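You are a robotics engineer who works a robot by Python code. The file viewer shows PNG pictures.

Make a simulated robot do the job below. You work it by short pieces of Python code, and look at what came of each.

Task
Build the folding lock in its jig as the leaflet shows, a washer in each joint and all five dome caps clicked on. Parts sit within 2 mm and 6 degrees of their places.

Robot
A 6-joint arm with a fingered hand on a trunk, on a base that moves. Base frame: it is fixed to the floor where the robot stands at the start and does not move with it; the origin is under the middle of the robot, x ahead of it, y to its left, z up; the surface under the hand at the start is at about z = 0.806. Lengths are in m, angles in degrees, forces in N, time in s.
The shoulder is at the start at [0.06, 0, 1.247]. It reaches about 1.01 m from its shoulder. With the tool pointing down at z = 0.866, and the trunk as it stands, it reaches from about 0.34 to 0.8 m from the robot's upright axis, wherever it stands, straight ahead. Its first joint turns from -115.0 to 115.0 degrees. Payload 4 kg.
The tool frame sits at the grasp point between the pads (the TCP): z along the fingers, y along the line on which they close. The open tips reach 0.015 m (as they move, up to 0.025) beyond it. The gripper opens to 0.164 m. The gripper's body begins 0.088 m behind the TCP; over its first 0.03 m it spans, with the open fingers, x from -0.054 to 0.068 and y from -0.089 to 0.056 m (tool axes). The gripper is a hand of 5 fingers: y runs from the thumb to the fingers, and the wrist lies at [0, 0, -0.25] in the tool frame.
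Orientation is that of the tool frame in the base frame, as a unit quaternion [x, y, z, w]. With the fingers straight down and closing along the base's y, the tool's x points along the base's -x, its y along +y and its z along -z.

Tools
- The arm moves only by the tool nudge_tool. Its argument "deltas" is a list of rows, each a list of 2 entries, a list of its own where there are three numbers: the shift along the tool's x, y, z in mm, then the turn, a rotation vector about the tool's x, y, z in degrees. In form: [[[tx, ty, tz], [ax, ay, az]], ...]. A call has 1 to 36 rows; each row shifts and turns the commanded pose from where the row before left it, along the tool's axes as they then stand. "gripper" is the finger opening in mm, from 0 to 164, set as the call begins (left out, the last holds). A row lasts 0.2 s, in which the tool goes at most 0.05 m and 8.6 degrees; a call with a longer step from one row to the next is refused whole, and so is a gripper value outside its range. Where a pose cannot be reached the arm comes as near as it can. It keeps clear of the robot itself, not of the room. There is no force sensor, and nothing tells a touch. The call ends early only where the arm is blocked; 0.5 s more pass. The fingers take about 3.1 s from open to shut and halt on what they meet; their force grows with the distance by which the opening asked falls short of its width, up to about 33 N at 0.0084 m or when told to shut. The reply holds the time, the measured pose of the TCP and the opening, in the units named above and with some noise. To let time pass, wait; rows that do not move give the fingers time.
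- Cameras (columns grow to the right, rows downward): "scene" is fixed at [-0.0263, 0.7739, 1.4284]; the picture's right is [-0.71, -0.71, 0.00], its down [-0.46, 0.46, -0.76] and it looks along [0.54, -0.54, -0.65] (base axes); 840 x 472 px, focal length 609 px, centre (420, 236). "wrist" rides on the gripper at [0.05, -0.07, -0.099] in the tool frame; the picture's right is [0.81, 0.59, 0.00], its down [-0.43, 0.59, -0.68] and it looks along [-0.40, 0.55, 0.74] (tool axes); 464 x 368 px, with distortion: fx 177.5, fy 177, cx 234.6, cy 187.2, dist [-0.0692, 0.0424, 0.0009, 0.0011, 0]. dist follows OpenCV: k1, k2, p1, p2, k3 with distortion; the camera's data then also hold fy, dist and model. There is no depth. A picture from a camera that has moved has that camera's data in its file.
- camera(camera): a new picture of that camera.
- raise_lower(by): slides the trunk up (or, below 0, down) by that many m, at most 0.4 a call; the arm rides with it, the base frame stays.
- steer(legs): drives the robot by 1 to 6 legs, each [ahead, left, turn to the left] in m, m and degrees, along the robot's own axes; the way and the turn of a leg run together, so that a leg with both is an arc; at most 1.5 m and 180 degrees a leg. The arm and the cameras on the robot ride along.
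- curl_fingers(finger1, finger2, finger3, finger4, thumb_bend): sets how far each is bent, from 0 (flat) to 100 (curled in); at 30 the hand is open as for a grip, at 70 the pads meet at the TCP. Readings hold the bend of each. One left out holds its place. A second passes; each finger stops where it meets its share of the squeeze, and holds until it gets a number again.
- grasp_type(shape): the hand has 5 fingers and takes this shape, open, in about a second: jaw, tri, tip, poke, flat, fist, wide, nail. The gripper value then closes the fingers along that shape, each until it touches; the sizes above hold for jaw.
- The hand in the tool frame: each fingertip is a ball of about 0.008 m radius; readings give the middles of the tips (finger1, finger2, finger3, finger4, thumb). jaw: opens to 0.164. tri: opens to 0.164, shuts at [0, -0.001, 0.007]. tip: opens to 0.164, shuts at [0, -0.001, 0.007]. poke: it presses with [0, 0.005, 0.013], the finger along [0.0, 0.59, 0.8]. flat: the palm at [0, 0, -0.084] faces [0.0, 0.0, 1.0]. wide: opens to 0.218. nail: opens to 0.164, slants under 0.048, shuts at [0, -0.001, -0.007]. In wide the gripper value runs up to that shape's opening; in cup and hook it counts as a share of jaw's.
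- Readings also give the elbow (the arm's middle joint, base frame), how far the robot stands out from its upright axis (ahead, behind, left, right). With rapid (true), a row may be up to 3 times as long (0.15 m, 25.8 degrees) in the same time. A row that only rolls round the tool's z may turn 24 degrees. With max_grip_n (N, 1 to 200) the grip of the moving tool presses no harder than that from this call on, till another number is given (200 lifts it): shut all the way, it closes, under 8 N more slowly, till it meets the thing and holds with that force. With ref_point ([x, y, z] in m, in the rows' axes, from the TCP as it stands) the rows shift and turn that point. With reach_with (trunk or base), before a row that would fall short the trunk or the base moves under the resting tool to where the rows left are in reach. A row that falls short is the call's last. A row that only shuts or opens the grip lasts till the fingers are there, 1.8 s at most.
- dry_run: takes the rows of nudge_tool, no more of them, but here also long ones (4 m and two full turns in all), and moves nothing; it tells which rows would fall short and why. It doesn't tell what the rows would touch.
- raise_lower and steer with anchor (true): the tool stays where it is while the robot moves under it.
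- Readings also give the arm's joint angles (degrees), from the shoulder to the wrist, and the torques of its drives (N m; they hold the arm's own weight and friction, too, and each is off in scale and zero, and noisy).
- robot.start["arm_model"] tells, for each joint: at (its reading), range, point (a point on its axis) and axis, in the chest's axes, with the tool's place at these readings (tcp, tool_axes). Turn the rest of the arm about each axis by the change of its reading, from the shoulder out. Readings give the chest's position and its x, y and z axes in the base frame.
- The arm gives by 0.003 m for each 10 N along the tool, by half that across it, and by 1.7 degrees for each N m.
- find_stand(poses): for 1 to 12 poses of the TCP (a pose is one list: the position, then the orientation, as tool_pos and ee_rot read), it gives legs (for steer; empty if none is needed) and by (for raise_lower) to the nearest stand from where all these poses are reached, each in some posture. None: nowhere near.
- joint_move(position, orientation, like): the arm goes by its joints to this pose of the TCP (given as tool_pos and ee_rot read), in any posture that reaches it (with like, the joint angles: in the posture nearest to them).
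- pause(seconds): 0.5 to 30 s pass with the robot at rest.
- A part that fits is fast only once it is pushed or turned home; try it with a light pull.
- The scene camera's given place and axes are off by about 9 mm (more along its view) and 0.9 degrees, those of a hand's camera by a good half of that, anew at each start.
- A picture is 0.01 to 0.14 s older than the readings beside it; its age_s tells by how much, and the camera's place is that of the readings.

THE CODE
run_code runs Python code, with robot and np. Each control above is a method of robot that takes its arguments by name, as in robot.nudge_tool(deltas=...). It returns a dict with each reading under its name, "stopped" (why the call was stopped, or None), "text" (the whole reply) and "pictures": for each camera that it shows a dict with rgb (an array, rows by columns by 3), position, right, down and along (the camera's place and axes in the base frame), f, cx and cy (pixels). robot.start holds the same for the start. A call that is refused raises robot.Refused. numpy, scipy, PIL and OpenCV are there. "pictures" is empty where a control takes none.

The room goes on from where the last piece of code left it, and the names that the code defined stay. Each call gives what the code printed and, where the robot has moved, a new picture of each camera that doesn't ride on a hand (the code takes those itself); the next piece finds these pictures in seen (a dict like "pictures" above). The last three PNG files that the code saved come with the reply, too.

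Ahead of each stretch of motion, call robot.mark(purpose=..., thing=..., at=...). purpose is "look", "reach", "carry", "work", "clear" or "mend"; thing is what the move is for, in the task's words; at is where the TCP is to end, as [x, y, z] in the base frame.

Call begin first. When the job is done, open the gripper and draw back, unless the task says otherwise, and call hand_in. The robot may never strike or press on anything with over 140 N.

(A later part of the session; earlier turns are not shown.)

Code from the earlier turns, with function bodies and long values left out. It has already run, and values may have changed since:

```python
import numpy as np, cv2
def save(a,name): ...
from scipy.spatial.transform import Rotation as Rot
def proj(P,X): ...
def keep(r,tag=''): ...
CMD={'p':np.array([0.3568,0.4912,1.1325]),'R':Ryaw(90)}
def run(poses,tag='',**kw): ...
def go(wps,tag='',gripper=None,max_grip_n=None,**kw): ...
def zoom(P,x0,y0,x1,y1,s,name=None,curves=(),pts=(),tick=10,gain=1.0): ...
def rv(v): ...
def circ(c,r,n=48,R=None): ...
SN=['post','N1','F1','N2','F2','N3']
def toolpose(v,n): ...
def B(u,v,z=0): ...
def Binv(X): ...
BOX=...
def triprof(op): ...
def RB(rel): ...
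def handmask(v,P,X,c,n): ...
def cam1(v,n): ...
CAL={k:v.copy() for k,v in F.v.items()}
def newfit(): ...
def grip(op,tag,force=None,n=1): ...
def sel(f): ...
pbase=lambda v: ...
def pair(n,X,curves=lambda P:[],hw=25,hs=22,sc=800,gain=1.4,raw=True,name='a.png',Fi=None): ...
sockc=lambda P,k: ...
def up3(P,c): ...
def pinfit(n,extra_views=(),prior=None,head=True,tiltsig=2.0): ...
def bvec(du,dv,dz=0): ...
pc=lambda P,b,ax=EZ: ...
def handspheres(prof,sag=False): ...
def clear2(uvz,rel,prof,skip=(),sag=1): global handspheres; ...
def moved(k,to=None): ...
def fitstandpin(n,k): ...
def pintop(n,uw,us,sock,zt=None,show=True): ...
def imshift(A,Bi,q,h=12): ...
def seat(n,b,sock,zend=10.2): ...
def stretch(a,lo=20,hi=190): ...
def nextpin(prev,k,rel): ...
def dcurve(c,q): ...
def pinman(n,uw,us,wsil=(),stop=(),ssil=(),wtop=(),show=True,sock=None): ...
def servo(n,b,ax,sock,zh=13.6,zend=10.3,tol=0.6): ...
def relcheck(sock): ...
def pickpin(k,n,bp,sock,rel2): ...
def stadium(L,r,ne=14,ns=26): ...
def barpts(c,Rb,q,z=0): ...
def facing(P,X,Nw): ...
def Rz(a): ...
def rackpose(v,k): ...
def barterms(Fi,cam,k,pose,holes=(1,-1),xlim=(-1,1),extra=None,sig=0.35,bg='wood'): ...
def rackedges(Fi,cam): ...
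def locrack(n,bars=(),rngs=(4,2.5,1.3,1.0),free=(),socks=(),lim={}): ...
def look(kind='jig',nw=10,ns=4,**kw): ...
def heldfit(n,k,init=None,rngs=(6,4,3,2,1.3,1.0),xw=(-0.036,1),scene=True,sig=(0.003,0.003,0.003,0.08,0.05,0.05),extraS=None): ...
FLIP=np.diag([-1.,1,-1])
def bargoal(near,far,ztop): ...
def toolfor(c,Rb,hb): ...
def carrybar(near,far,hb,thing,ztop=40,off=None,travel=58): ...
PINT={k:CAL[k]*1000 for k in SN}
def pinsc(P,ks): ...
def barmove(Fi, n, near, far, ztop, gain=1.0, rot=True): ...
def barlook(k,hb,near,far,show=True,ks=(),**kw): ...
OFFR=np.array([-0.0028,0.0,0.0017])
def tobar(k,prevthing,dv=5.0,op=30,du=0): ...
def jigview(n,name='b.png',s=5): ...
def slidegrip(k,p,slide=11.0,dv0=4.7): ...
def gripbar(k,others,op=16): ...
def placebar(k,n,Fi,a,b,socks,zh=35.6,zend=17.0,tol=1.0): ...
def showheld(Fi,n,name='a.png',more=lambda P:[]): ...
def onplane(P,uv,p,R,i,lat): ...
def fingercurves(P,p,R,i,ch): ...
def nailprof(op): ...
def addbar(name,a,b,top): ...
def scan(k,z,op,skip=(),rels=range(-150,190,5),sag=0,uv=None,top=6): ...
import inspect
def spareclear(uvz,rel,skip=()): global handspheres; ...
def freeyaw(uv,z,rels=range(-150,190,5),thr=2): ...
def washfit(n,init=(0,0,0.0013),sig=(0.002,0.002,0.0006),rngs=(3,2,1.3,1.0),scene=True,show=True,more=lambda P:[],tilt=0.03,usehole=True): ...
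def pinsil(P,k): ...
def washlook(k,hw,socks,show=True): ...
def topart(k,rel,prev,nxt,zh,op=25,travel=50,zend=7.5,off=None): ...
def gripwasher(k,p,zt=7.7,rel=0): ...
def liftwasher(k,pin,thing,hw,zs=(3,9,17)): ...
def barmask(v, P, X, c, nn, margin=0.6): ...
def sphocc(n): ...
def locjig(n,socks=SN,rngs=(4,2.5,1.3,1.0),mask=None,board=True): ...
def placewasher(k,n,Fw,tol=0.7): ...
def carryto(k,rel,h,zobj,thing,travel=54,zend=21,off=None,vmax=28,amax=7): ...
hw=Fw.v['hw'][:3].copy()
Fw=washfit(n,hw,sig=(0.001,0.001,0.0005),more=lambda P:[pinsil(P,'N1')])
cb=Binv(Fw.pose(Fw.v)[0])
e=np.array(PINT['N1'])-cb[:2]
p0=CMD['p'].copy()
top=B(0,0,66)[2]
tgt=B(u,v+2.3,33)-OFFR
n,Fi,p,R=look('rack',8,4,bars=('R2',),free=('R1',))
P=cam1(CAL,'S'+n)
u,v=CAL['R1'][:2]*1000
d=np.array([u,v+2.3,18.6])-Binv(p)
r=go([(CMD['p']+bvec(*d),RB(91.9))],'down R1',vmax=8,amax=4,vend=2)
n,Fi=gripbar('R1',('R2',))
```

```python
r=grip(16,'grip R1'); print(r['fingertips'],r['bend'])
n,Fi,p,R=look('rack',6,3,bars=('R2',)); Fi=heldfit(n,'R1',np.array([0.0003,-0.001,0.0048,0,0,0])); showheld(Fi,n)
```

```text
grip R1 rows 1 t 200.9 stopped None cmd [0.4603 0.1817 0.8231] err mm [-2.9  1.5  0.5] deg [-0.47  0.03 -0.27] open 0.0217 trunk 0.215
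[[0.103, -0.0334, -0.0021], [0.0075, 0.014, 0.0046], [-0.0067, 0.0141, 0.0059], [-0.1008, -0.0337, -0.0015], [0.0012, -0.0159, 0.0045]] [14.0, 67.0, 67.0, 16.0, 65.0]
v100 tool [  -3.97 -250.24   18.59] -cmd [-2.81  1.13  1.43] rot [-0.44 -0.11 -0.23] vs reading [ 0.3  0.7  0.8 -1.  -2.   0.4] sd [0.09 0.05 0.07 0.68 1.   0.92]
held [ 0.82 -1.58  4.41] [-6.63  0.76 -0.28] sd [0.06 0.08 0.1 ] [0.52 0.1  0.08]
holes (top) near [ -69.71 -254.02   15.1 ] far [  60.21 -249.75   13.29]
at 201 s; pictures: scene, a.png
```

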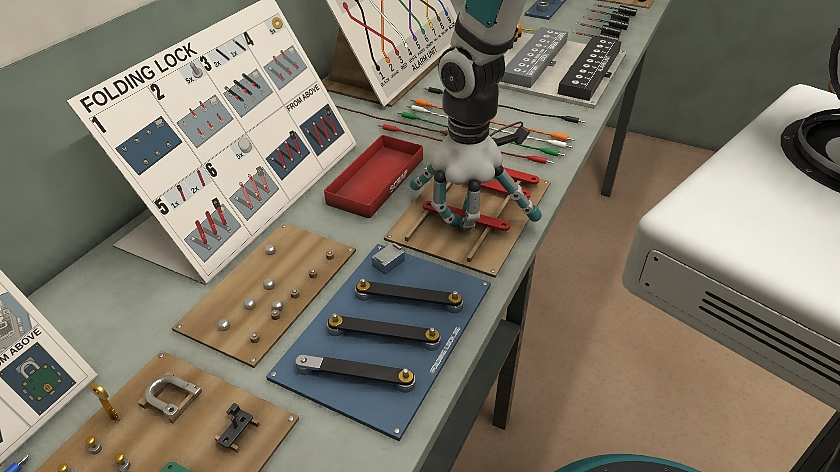

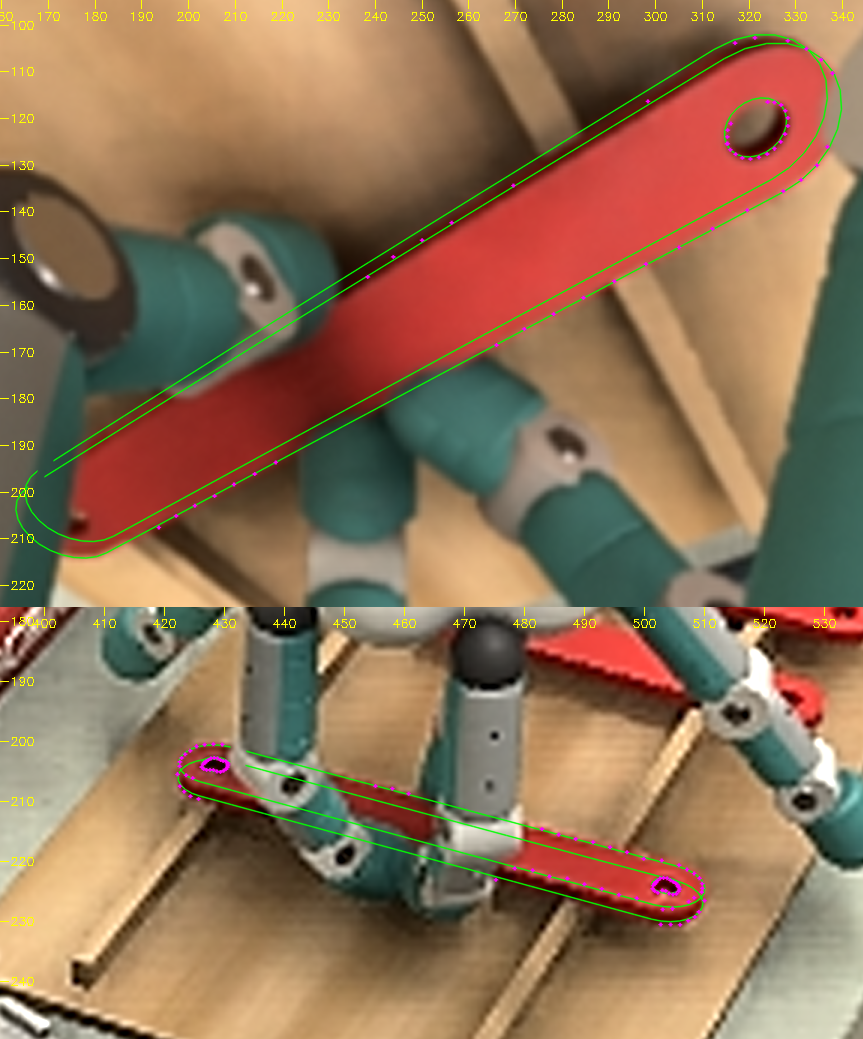

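```python
hb=Fi.v['hb'].copy(); hb[3]*=0.85
carrybar(PINT['N1'],PINT['F1'],hb,'first red bar',ztop=40)
n,Fi,e=barlook('R1',hb,PINT['N1'],PINT['F1'],ks=['N1','F1'])
```

```text
carry rows 17 t 204.8 stopped None cmd [0.364  0.4737 0.849 ] err mm [-2.2  1.7  0.1] deg [ 0.    0.28 -0.15] open 0.0225 trunk 0.215
[[0.0897, -0.029, 0.0051], [0.0089, 0.0128, 0.0048], [-0.0081, 0.0119, 0.0053], [-0.0899, -0.029, 0.005], [-0.0003, -0.0164, 0.0047]] [27.0, 67.0, 68.0, 27.0, 64.0]
v101 tool [-3.63 57.64 43.73] -cmd [-2.24  1.69  0.68] rot [ 0.01  0.16 -0.09] vs reading [ 0.4 -0.1  0.2 -0.6 -1.8  0.7] sd [0.05 0.05 0.07 0.58 0.45 0.29]
held [ 1.08 -1.25  5.16] [-0.06 -0.77  0.28] sd [0.09 0.14 0.2 ] [0.6  0.23 0.16]
holes (top) near [-67.35  74.91  37.1 ] far [57.14 37.6  40.3 ]
err near [-0.17 -2.53] far [ 0.17 -1.37]
at 205 s; pictures: scene, a.png
```

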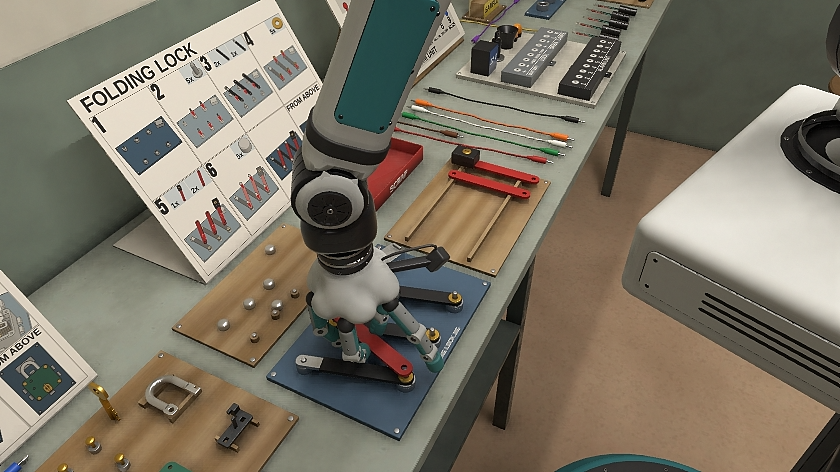

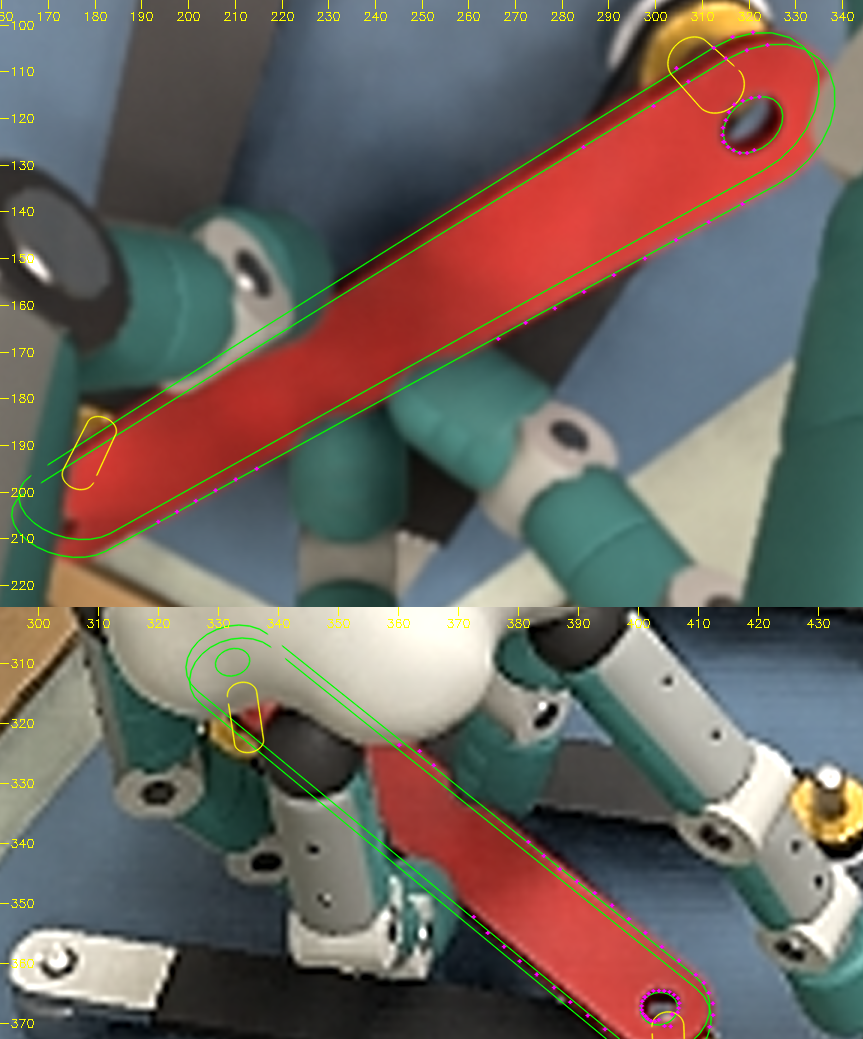

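```python
out=[]
for m in ('v100','v101'):
    P=cam1(CAL,m); out.append(zoom(P,225,90,345,190,6.5,gain=1.6))
save(np.hstack(out),'a.png')
P=cam1(CAL,'S'+n); save(zoom(P,320,305,425,390,12,gain=1.4),'b.png')
P=cam1(CAL,n)
for t in np.arange(-6,7): 
    print(t,np.round(P['rgb'][135+t,265]),np.round(P['rgb'][160+t,285]))
```

```text
-6 [37. 43. 50.] [144.  47.  43.]
-5 [36. 41. 48.] [137.  49.  46.]
-4 [39. 39. 45.] [114.  46.  43.]
-3 [47. 37. 42.] [72. 29. 27.]
-2 [62. 36. 39.] [43. 23. 21.]
-1 [75. 30. 31.] [35. 28. 26.]
0 [83. 24. 23.] [33. 30. 28.]
1 [93. 22. 20.] [32. 30. 29.]
2 [112.  31.  28.] [33. 30. 30.]
3 [130.  39.  35.] [33. 31. 30.]
4 [138.  40.  36.] [34. 32. 31.]
5 [139.  40.  35.] [33. 32. 32.]
6 [139.  38.  34.] [31. 31. 32.]
at 205 s; pictures: a.png, b.png
```

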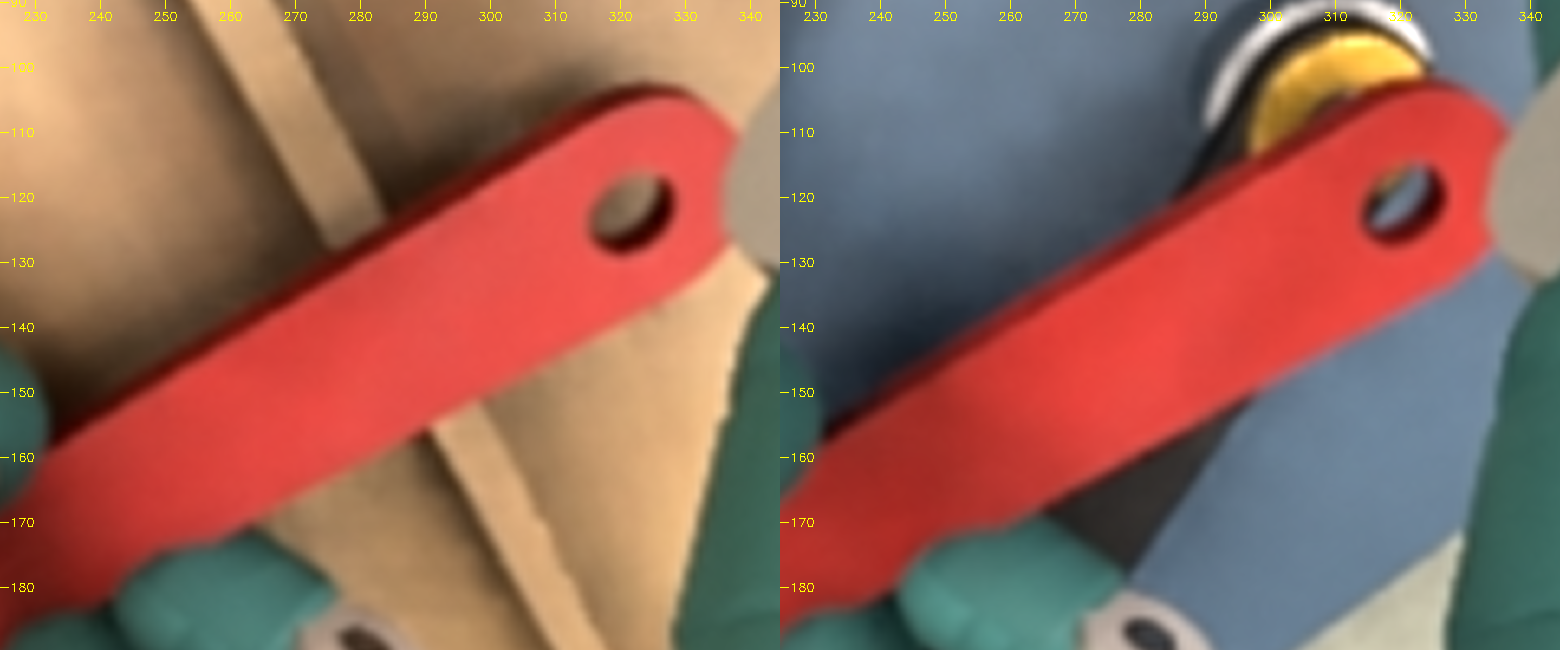

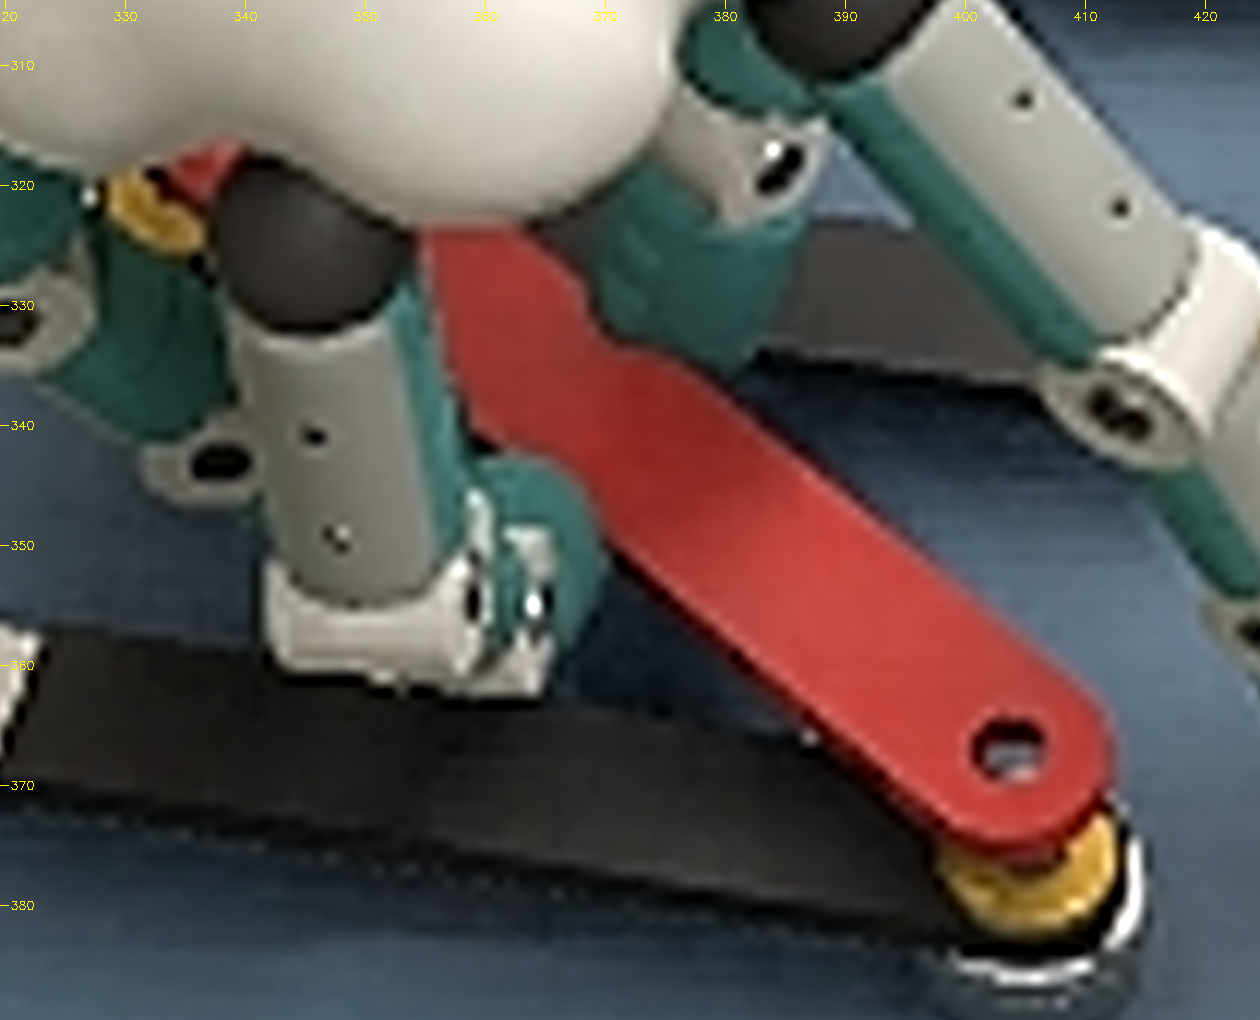

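```python
RCH=np.array([1,-1.2,-0.5])
def redterms(Fi,cam,pose,holes=(1,-1),xlim=(-1,1),extra=None,sig=0.3,dim='rbar'):
    q0,n0=stadium(1,0); sx=stadium(0.065,0.01)[0][:,0]; okx=(sx>=xlim[0])&(sx<=xlim[1])
    top=lambda v,P:barpts(*pose(v),stadium(*v[dim][:2])[0]); bot=lambda v,P:barpts(*pose(v),stadium(*v[dim][:2])[0],-v[dim][2])
    def fc(v,P,X): return facing(P,X,np.column_stack([n0,0*n0[:,0]])@pose(v)[1].T)
    isred=lambda c_:(c_[:,0]>1.9*c_[:,1])
    def base(v,P,X,c,n): return okx&handmask(v,P,X,c,n)&(True if extra is None else extra(v,P,X,c,n))
    def wid(v,P): return np.linalg.norm(proj(P,top(v,P))-proj(P,bot(v,P)),axis=1)
    def widn(v,P,n): return np.abs(np.sum((proj(P,top(v,P))-proj(P,bot(v,P)))*n,1))
    ins=lambda v:pose(v)[0]
    Fi.term(cam,top,ch=RCH,mask=lambda v,P,X,c,n:base(v,P,X,c,n)&(fc(v,P,X)<0.0)&isred(up3(P,c-2.5*n))&~isred(up3(P,c+3*n)),name='far',sig=sig,inside=ins)
    Fi.term(cam,top,ch=[1,0.5,0.5],mask=lambda v,P,X,c,n:base(v,P,X,c,n)&(fc(v,P,X)>0.1)&(widn(v,P,n)>1.8)&isred(up3(P,c-2.5*n)),name='neartop',sig=sig*1.3,inside=ins,thr=5)
    Fi.term(cam,bot,ch=[0.25,-1,-0.5],mask=lambda v,P,X,c,n:base(v,P,X,c,n)&(fc(v,P,X)>0.1)&(widn(v,P,n)>1.8)&(up3(P,c+2.5*n).mean(1)>40),name='nearbot',sig=sig*1.5,inside=ins,thr=5)
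    for s_ in holes:
        fn=(lambda s_:lambda v,P:(lambda c,Rb:circ(c+Rb[:,0]*s_*v[dim][0],v[dim][3],24,Rb))(*pose(v)))(s_)
        Fi.term(cam,fn,ch=[-1,0.5,0],mask=lambda v,P,X,c,n:handmask(v,P,X,c,n)&(True if extra is None else extra(v,P,X,c,n)),name='hole',sig=sig*1.5,thr=5)
        Fi.terms[-1]['maxr']=2
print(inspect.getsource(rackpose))
Fi=newfit(); Fi.add('rbar',CAL['bar'],[2e-4,5e-4,1e-3,3e-4]); Fi.add('R1',[-0.00438,-0.25293,0.034],[0.002,0.002,0.03]); Fi.add('zr',CAL['zr'],5e-4)
oc=sphocc('v98')
ps=rackpose('R1') if callable(rackpose('R1')) else None
redterms(Fi,'v98',ps,extra=oc); redterms(Fi,'Sv98',ps,extra=oc,sig=0.4)
Fi.solve((2,1.5,1.2,1)); print(Fi.v['rbar']*1000,Fi.v['R1'],Fi.v['zr'],[(t['name'],int(t['ok'].sum())) for t in Fi.terms]); 
save(Fi.show('v98',(160,80,345,210),7,gain=1.5),'a.png')
```

```text
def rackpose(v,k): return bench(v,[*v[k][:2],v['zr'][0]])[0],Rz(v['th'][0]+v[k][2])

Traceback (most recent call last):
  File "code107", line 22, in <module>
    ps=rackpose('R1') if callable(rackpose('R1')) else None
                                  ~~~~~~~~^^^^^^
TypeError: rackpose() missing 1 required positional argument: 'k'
at 205 s; pictures: none, as the robot has not moved
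```

```python
Fi=newfit(); Fi.add('rbar',CAL['bar'],[2e-4,5e-4,1e-3,3e-4]); Fi.add('R1',[-0.00438,-0.25293,0.034],[0.002,0.002,0.03]); Fi.add('zr',CAL['zr'],5e-4)
oc=sphocc('v98')
ps=lambda v:rackpose(v,'R1')
redterms(Fi,'v98',ps,extra=oc); redterms(Fi,'Sv98',ps,extra=oc,sig=0.4)
Fi.solve((2,1.5,1.2,1)); print(Fi.v['rbar']*1000,Fi.v['R1'],Fi.v['zr'],[(t['name'],int(t['ok'].sum())) for t in Fi.terms]); 
save(Fi.show('v98',(160,80,345,210),7,gain=1.5),'a.png'); CAL['rbar']=Fi.v['rbar']
def heldred(n,k,init,rngs=(3,2,1.3,1.0),sig=(0.003,0.003,0.003,0.08,0.05,0.05),scene=True,body=None):
    Fi=newfit(); Fi.add('hb',init,sig)
    def pose(v):
        p,R=toolpose(v,n); return p+R@v['hb'][:3],R@rv(v['hb'][3:])@FLIP
    oc=sphocc(n)
    def ocS(v,P,X,c,nn): return oc(v,dict(P,tag='S'),X,c,nn)
    xl=(-1,0.03) if k=='R3' else (-1,1)
    redterms(Fi,n,pose,holes=(-1,),xlim=xl,extra=oc)
    if scene: redterms(Fi,'S'+n,pose,holes=(-1,) if k=='R3' else (1,-1),xlim=xl,extra=ocS,sig=0.4)
    if body: body(Fi,n,pose,oc,ocS)
    Fi.solve(rngs); Fi.pose=pose; c,Rb=pose(Fi.v)
    print('held',(Fi.v['hb'][:3]*1000).round(2),np.degrees(Fi.v['hb'][3:]).round(2),'sd',(Fi.sd['hb'][:3]*1000).round(2),np.degrees(Fi.sd['hb'][3:]).round(2),[int(t['ok'].sum()) for t in Fi.terms])
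    print('holes (top) near',Binv(c-Rb[:,0]*0.065).round(2),'far',Binv(c+Rb[:,0]*0.065).round(2),'roll',np.degrees(Rb[2,1]).round(1))
    return Fi
F0=heldred('v100','R1',hb); showheld(F0,'v100','b.png')
Fi=heldred('v101','R1',hb); showheld(Fi,'v101','c.png',more=lambda P:pinsc(P,['N1','F1']))
```

```text
[65.01284071 10.04151893  4.31827491  3.63096952] [-0.00442305 -0.25301723  0.03172443] [0.01273358] [('far', 35), ('neartop', 15), ('nearbot', 8), ('hole', 0), ('hole', 25), ('far', 25), ('neartop', 18), ('nearbot', 9), ('hole', 25), ('hole', 25)]
held [ 0.95 -0.95  4.51] [-2.13  0.68 -0.36] sd [0.06 0.08 0.1 ] [0.43 0.11 0.09] [19, 15, 7, 25, 24, 16, 11, 25, 25]
holes (top) near [ -69.85 -253.44   14.91] far [  60.06 -249.07   13.26] roll 1.7
held [ 1.18 -1.36  5.47] [-4.6   0.16  0.03] sd [0.23 0.15 0.22] [0.67 0.25 0.16] [13, 12, 5, 0, 16, 6, 5, 0, 25]
holes (top) near [-67.55  74.64  37.89] far [57.08 37.67 38.91] roll -1.0
at 205 s; pictures: a.png, b.png, c.png
```

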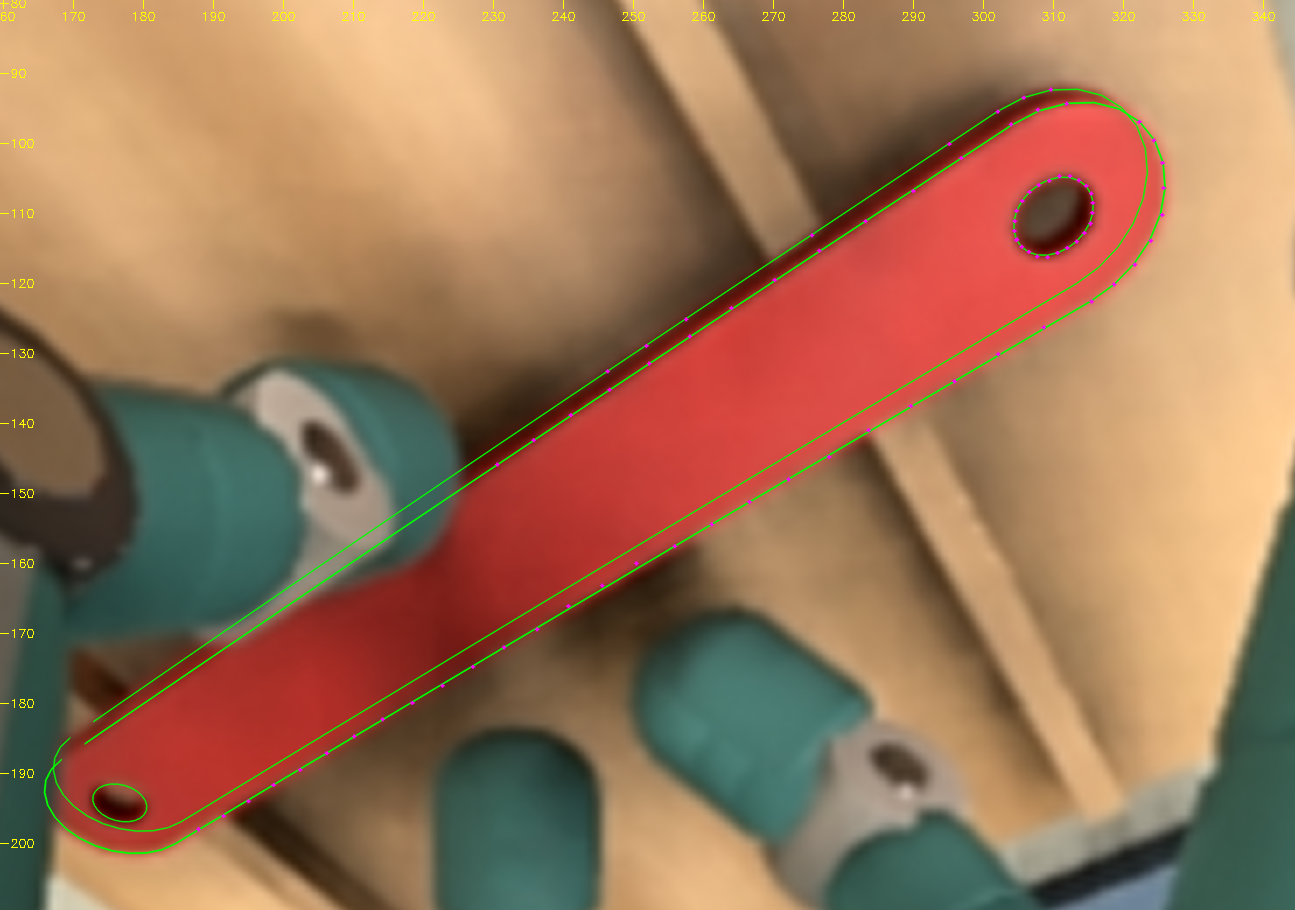

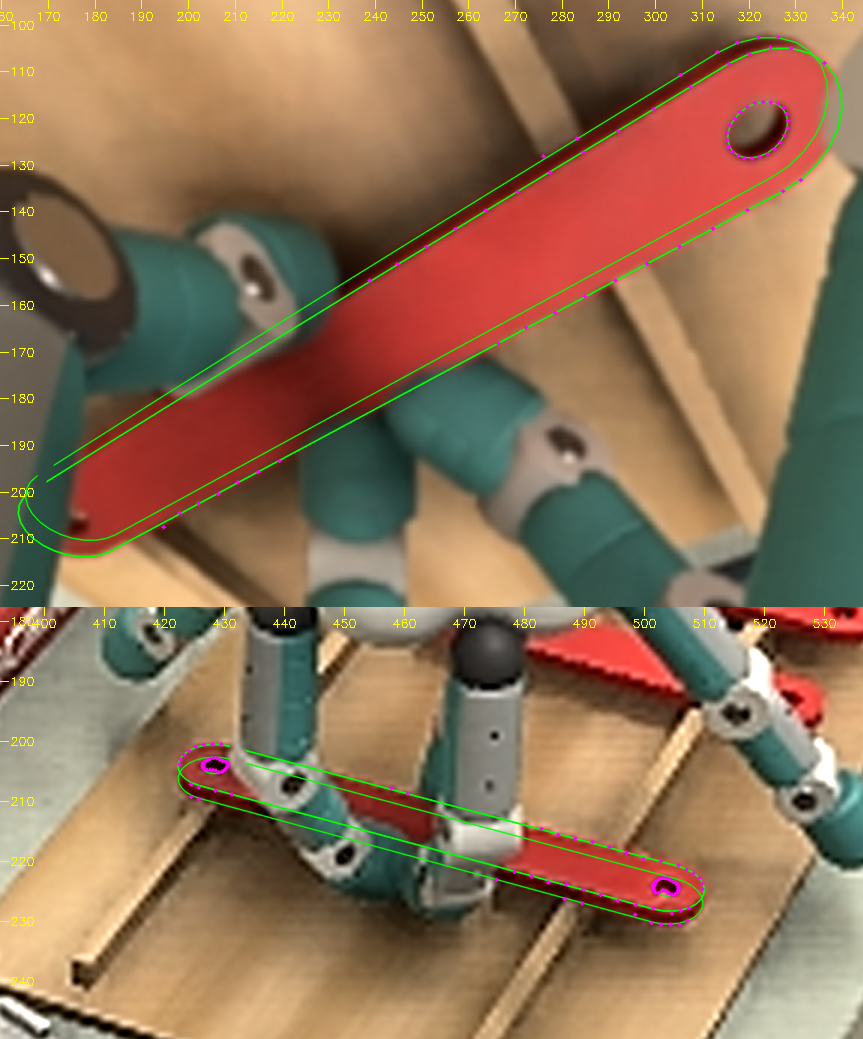

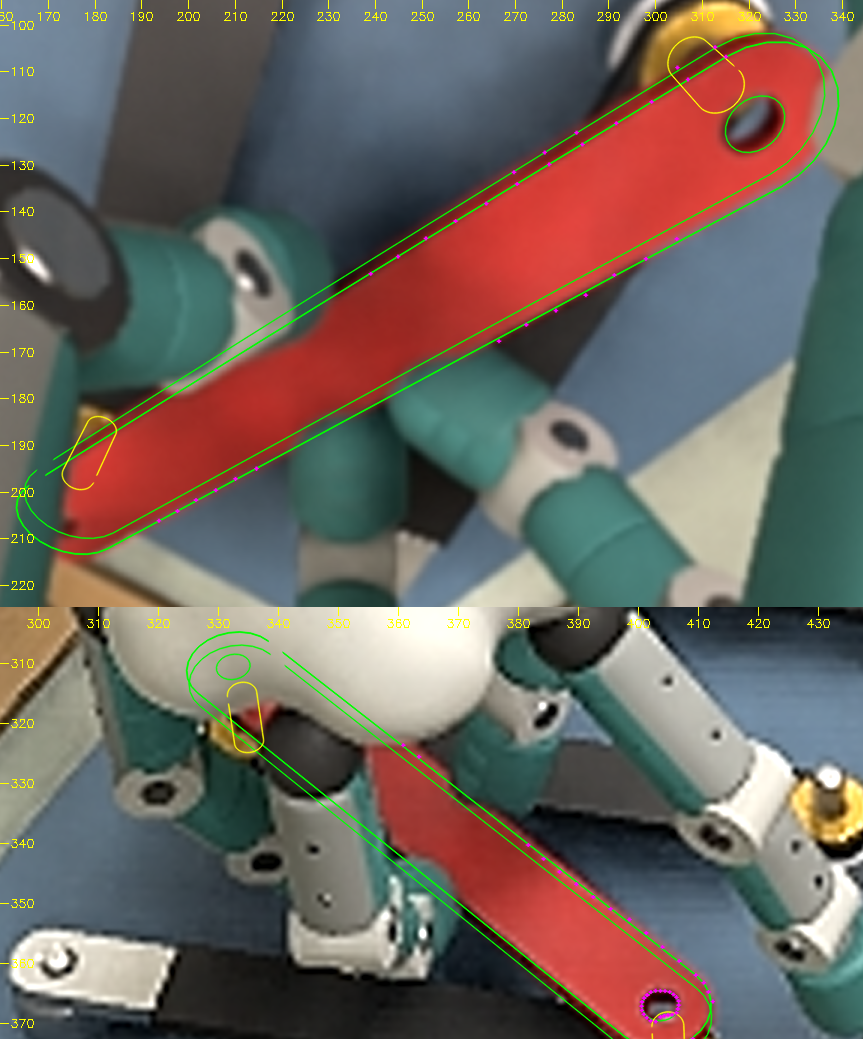

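```python
def heldred(n,k,init,rngs=(3,2,1.3,1.0),sig=(0.003,0.003,0.003,0.08,0.05,0.05),scene=True,body=None):
    Fi=newfit(); Fi.add('hb',init,sig)
    def pose(v):
        p,R=toolpose(v,n); return p+R@v['hb'][:3],R@rv(v['hb'][3:])@FLIP
    oc=sphocc(n)
    def ocS(v,P,X,c,nn): return oc(v,dict(P,tag='S'),X,c,nn)
    def ocW(v,P,X,c,nn): return oc(v,P,X,c,nn)|((c[:,0]>290)&(c[:,0]<330))
    xl=(-1,0.03) if k=='R3' else (-1,1)
    redterms(Fi,n,pose,holes=(-1,),xlim=xl,extra=ocW)
    if scene: redterms(Fi,'S'+n,pose,holes=(-1,) if k=='R3' else (1,-1),xlim=xl,extra=ocS,sig=0.4)
    if body: body(Fi,n,pose,oc,ocS)
    Fi.solve(rngs); Fi.pose=pose; c,Rb=pose(Fi.v)
    print('held',(Fi.v['hb'][:3]*1000).round(2),np.degrees(Fi.v['hb'][3:]).round(2),'sd',(Fi.sd['hb'][:3]*1000).round(2),np.degrees(Fi.sd['hb'][3:]).round(2),[int(t['ok'].sum()) for t in Fi.terms])
    print('holes (top) near',Binv(c-Rb[:,0]*0.065).round(2),'far',Binv(c+Rb[:,0]*0.065).round(2),'roll',np.degrees(Rb[2,1]).round(1))
    return Fi
F0=heldred('v100','R1',hb,scene=False)
Fi=heldred('v101','R1',hb,scene=False)
Fi=heldred('v101','R1',hb); showheld(Fi,'v101','c.png',more=lambda P:pinsc(P,['N1','F1']))
```

```text
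held [ 0.8  -1.43  3.81] [-1.49  0.74 -0.33] sd [0.16 0.81 1.24] [0.94 0.9  0.61] [19, 15, 7, 25]
holes (top) near [ -69.69 -253.87   15.68] far [  60.22 -249.57   13.9 ] roll 1.0
held [ 0.84 -1.37  5.44] [-2.89  0.   -0.11] sd [0.17 0.81 1.27] [1.1  0.93 0.6 ] [16, 14, 7, 24]
holes (top) near [-67.28  74.37  37.75] far [57.44 37.73 39.12] roll -2.7
held [ 0.89 -1.21  5.72] [-2.6   0.07 -0.17] sd [0.07 0.15 0.22] [0.51 0.24 0.16] [15, 14, 7, 24, 16, 4, 4, 0, 25]
holes (top) near [-67.3   74.45  37.55] far [57.46 37.92 38.74] roll -3.0
at 205 s; pictures: c.png
```

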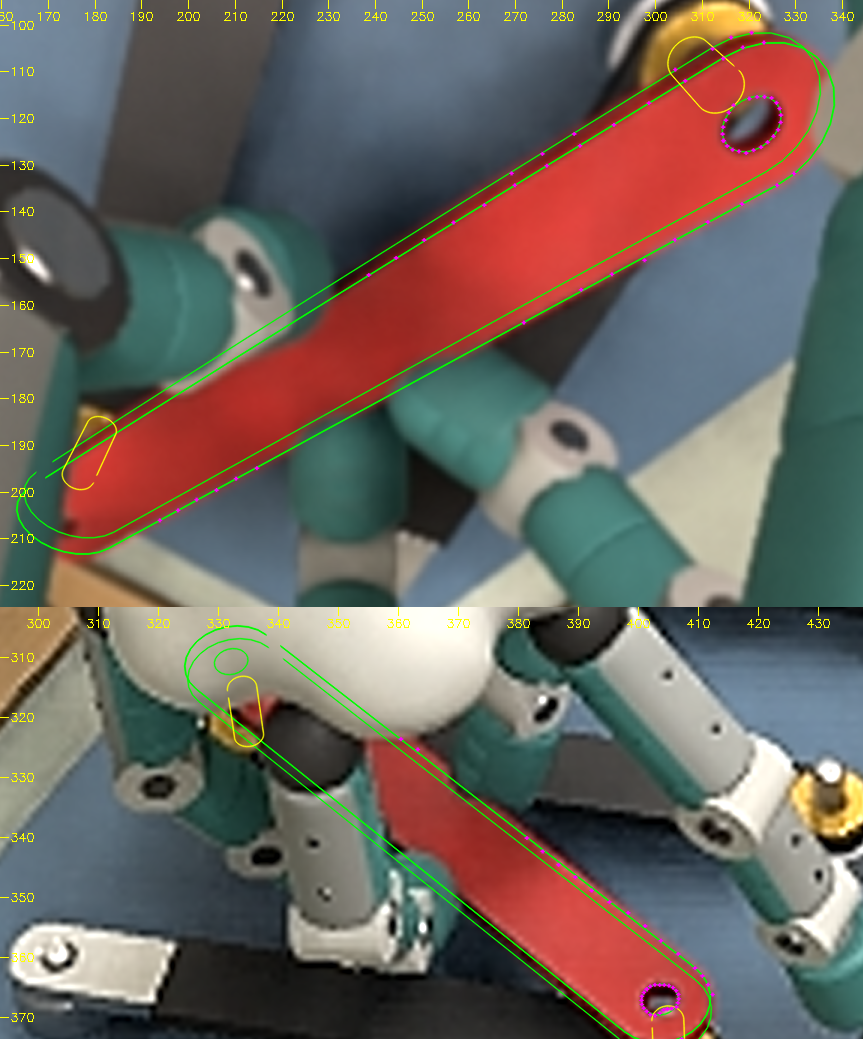

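```python
def barlook(k,hb,near,far,show=True,ks=(),body=None,**kw):
    n,Fi,p,R=look('jig',8,4); Fi=heldred(n,k,hb,rngs=(3,2,1.3,1.0),body=body); c,Rb=Fi.pose(Fi.v)
    e=[np.array(g)-Binv(c+s_*Rb[:,0]*0.065-Rb[:,2]*0.004)[:2] for g,s_ in((near,-1),(far,1))]; print('err near',e[0].round(2),'far',e[1].round(2))
    if show: showheld(Fi,n,more=lambda P:pinsc(P,ks))
    return n,Fi,e
def barmove(Fi,n,near,far,ztop,gain=1.0,rot=True):
    p,R=toolpose(CAL,n); c,Rb=Fi.pose(Fi.v); cg,Rg=bargoal(near,far,ztop)
    w=Rot.from_matrix(Rg@Rb.T).as_rotvec(); w=w-Rb[:,0]*(w@Rb[:,0])*0.15
    D=rv(w*gain) if rot else np.eye(3); d=cg-c; d[:2]*=gain
    return CMD['p']+d+(D-np.eye(3))@(p-c),D@CMD['R']
n,Fi,ok=placebar('R1',n,Fi,'N1','F1',SN,zh=35.4,zend=24.5); print(ok)
```

```text
align R1 rows 2 t 205.8 stopped None cmd [0.3646 0.4713 0.8463] err mm [-4.2 -0.1  2.3] deg [-0.15  0.06 -0.32] open 0.0225 trunk 0.215
v102 tool [-4.43 54.08 41.37] -cmd [-2.48  0.53  1.  ] rot [-0.08 -0.02 -0.24] vs reading [ 1.5  0.2 -0.4 -0.3 -1.5  0.9] sd [0.04 0.05 0.07 0.56 0.45 0.29]
held [ 0.86 -1.08  6.07] [-2.48  0.59  0.16] sd [0.07 0.18 0.27] [0.49 0.28 0.19] [17, 15, 6, 25, 15, 6, 5, 0, 25]
holes (top) near [-67.9   71.6   35.73] far [56.64 34.33 35.  ] roll -0.7
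err near [0.4  0.43] far [0.68 1.54]
align R1 rows 1 t 206.5 stopped None cmd [0.3647 0.4721 0.8464] err mm [-2.9  0.9  0.4] deg [-0.26 -0.02 -0.26] open 0.0224 trunk 0.215
v103 tool [-3.98 55.08 41.39] -cmd [-2.47  0.82  0.97] rot [-0.24 -0.11 -0.16] vs reading [ 0.5  0.4  1.  -1.  -0.9  1.5] sd [0.05 0.05 0.07 0.56 0.46 0.29]
held [ 0.78 -1.1   6.  ] [-2.22  0.85  0.27] sd [0.07 0.17 0.25] [0.5  0.26 0.18] [15, 15, 6, 25, 16, 6, 6, 0, 25]
holes (top) near [-67.44  72.17  35.71] far [57.33 35.7  35.17] roll -0.6
err near [-0.06 -0.15] far [-0.02  0.17]
thread R1 rows 3 t 207.8 stopped None cmd [0.3646 0.472  0.839 ] err mm [-2.6  1.3  0. ] deg [ 0.1   0.13 -0.11] open 0.0229 trunk 0.215
v104 tool [-4.3  55.36 33.79] -cmd [-2.81  1.05  0.81] rot [ 0.12  0.06 -0.21] vs reading [-0.4 -0.1  1.  -0.8 -0.5 -0.8] sd [0.05 0.05 0.07 0.55 0.47 0.36]
held [ 0.87 -1.17  6.  ] [-3.47  0.26 -0.12] sd [0.08 0.2  0.29] [0.55 0.31 0.21] [16, 14, 0, 22, 15, 7, 0, 0, 21]
holes (top) near [-67.98  72.01  27.45] far [57.07 36.48 28.21] roll 1.3
err near [ 0.4  -0.11] far [ 0.18 -0.73]
seat R1 rows 3 t 208.6 stopped None cmd [0.3648 0.4719 0.8356] err mm [-1.2  0.4  0.9] deg [ 0.1   0.13 -0.11] open 0.0224 trunk 0.215
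v105 tool [-3.6  54.86 30.4 ] -cmd [-2.2   0.9   0.75] rot [ 0.1   0.1  -0.21] vs reading [-0.7 -0.5  0.6 -1.  -0.6 -0.5] sd [0.05 0.06 0.08 0.55 0.55 0.54]
held [ 0.95 -1.14  6.02] [-3.43  0.25 -0.51] sd [0.09 0.22 0.32] [0.53 0.35 0.23] [16, 14, 1, 16, 14, 6, 0, 0, 21]
holes (top) near [-67.47  71.12  24.08] far [57.82 36.45 24.76] roll 1.2
err near [-0.11  0.79] far [-0.57 -0.7 ]
True
at 209 s; pictures: scene, a.png
```

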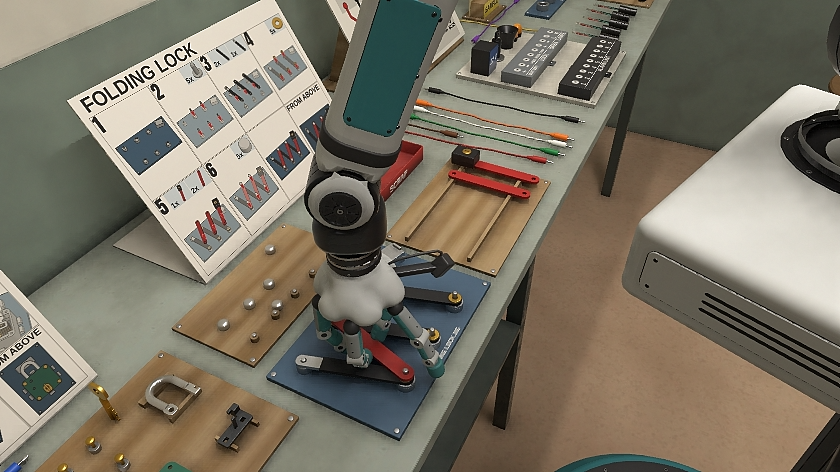

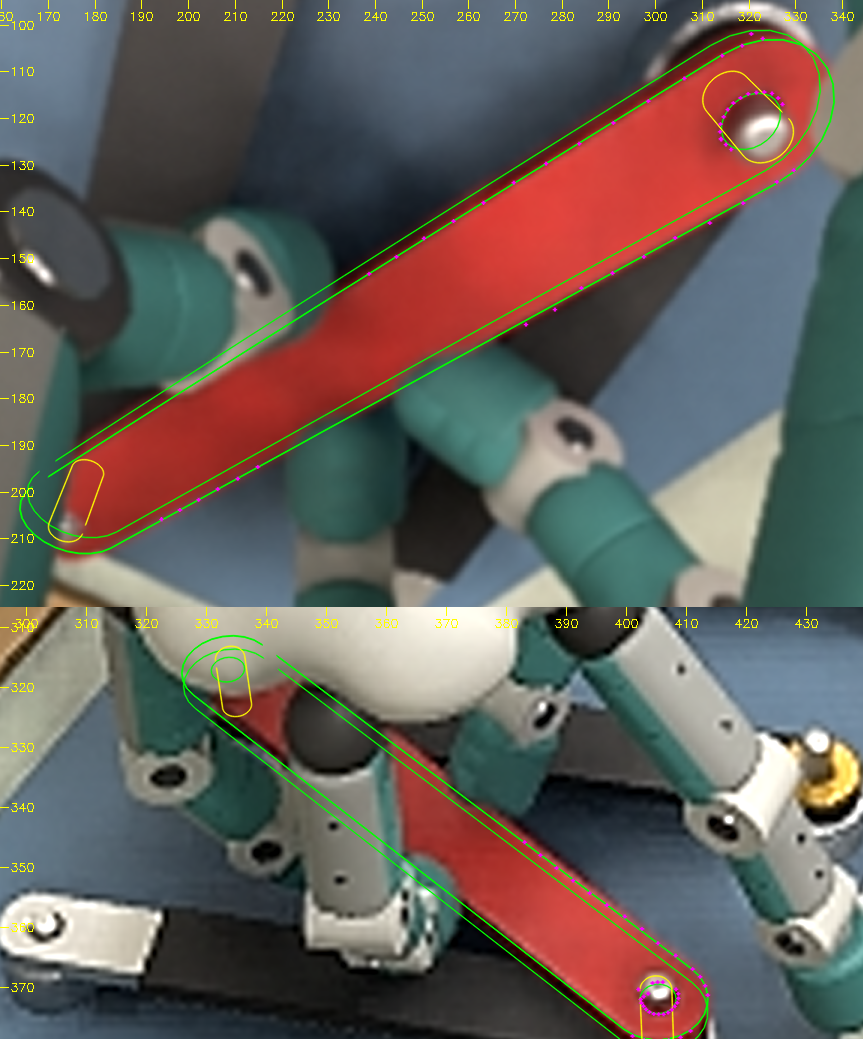

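```python
addbar.__doc__
BOX['R3bar']=(-80,40,-405,-385,13)
sk=('rackbars','rails')
print([clear2([-5.3,-344.3,18.5],90,triprof(32),sk,s) for s in (0,1,2)])
tobar('R2','first red bar',dv=4.0,op=32)
n,Fi,p,R=look('rack',8,4,bars=(),free=('R2','R3')); print(CAL['R2'],CAL['R3'])
save(Fi.show(n,(0,0,464,368),2.5),'b.png')
P=cam1(CAL,'S'+n); save(zoom(P,280,235,500,410,6,gain=1.2),'a.png')
```

```text
[[(-1.2, 'R3bar', 4), (8.3, 'lockbody', 3)], [(-1.2, 'R3bar', 4), (4.2, 'lockbody', 3)], [(-1.2, 'R3bar', 4), (2.2, 'lockbody', 3)]]
release rows 1 t 210.1 stopped None cmd [0.3648 0.4719 0.8356] err mm [-1.   0.3  1.1] deg [ 0.1   0.13 -0.11] open 0.0298 trunk 0.215
over R2 rows 16 t 213.8 stopped None cmd [0.4884 0.093  0.8373] err mm [-4.1 -0.6  1. ] deg [-0.34 -0.05 -0.13] open 0.0306 trunk 0.215
[[0.1127, -0.0376, -0.0113], [0.0142, 0.019, 0.0069], [-0.0142, 0.0193, 0.0071], [-0.1123, -0.0358, -0.0111], [0.0, -0.0236, 0.007]] [0.0, 62.0, 62.0, 0.0, 63.0]
R2 [  -5.24 -348.9 ] 0.0
R3 [  -5.34 -395.85] -0.03
v106 tool [  -6.   -344.79   32.45] -cmd [-3.32 -0.66  1.15] rot [-0.31 -0.18 -0.17] vs reading [ 0.7 -0.3  0.8 -0.5 -2.4  0. ] sd [0.18 0.39 0.13 0.97 1.56 0.92]
[-5.24100405e-03 -3.48897152e-01  4.31276054e-05] [-0.00534127 -0.39584565 -0.00045719]
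at 214 s; pictures: scene, b.png, a.png
```

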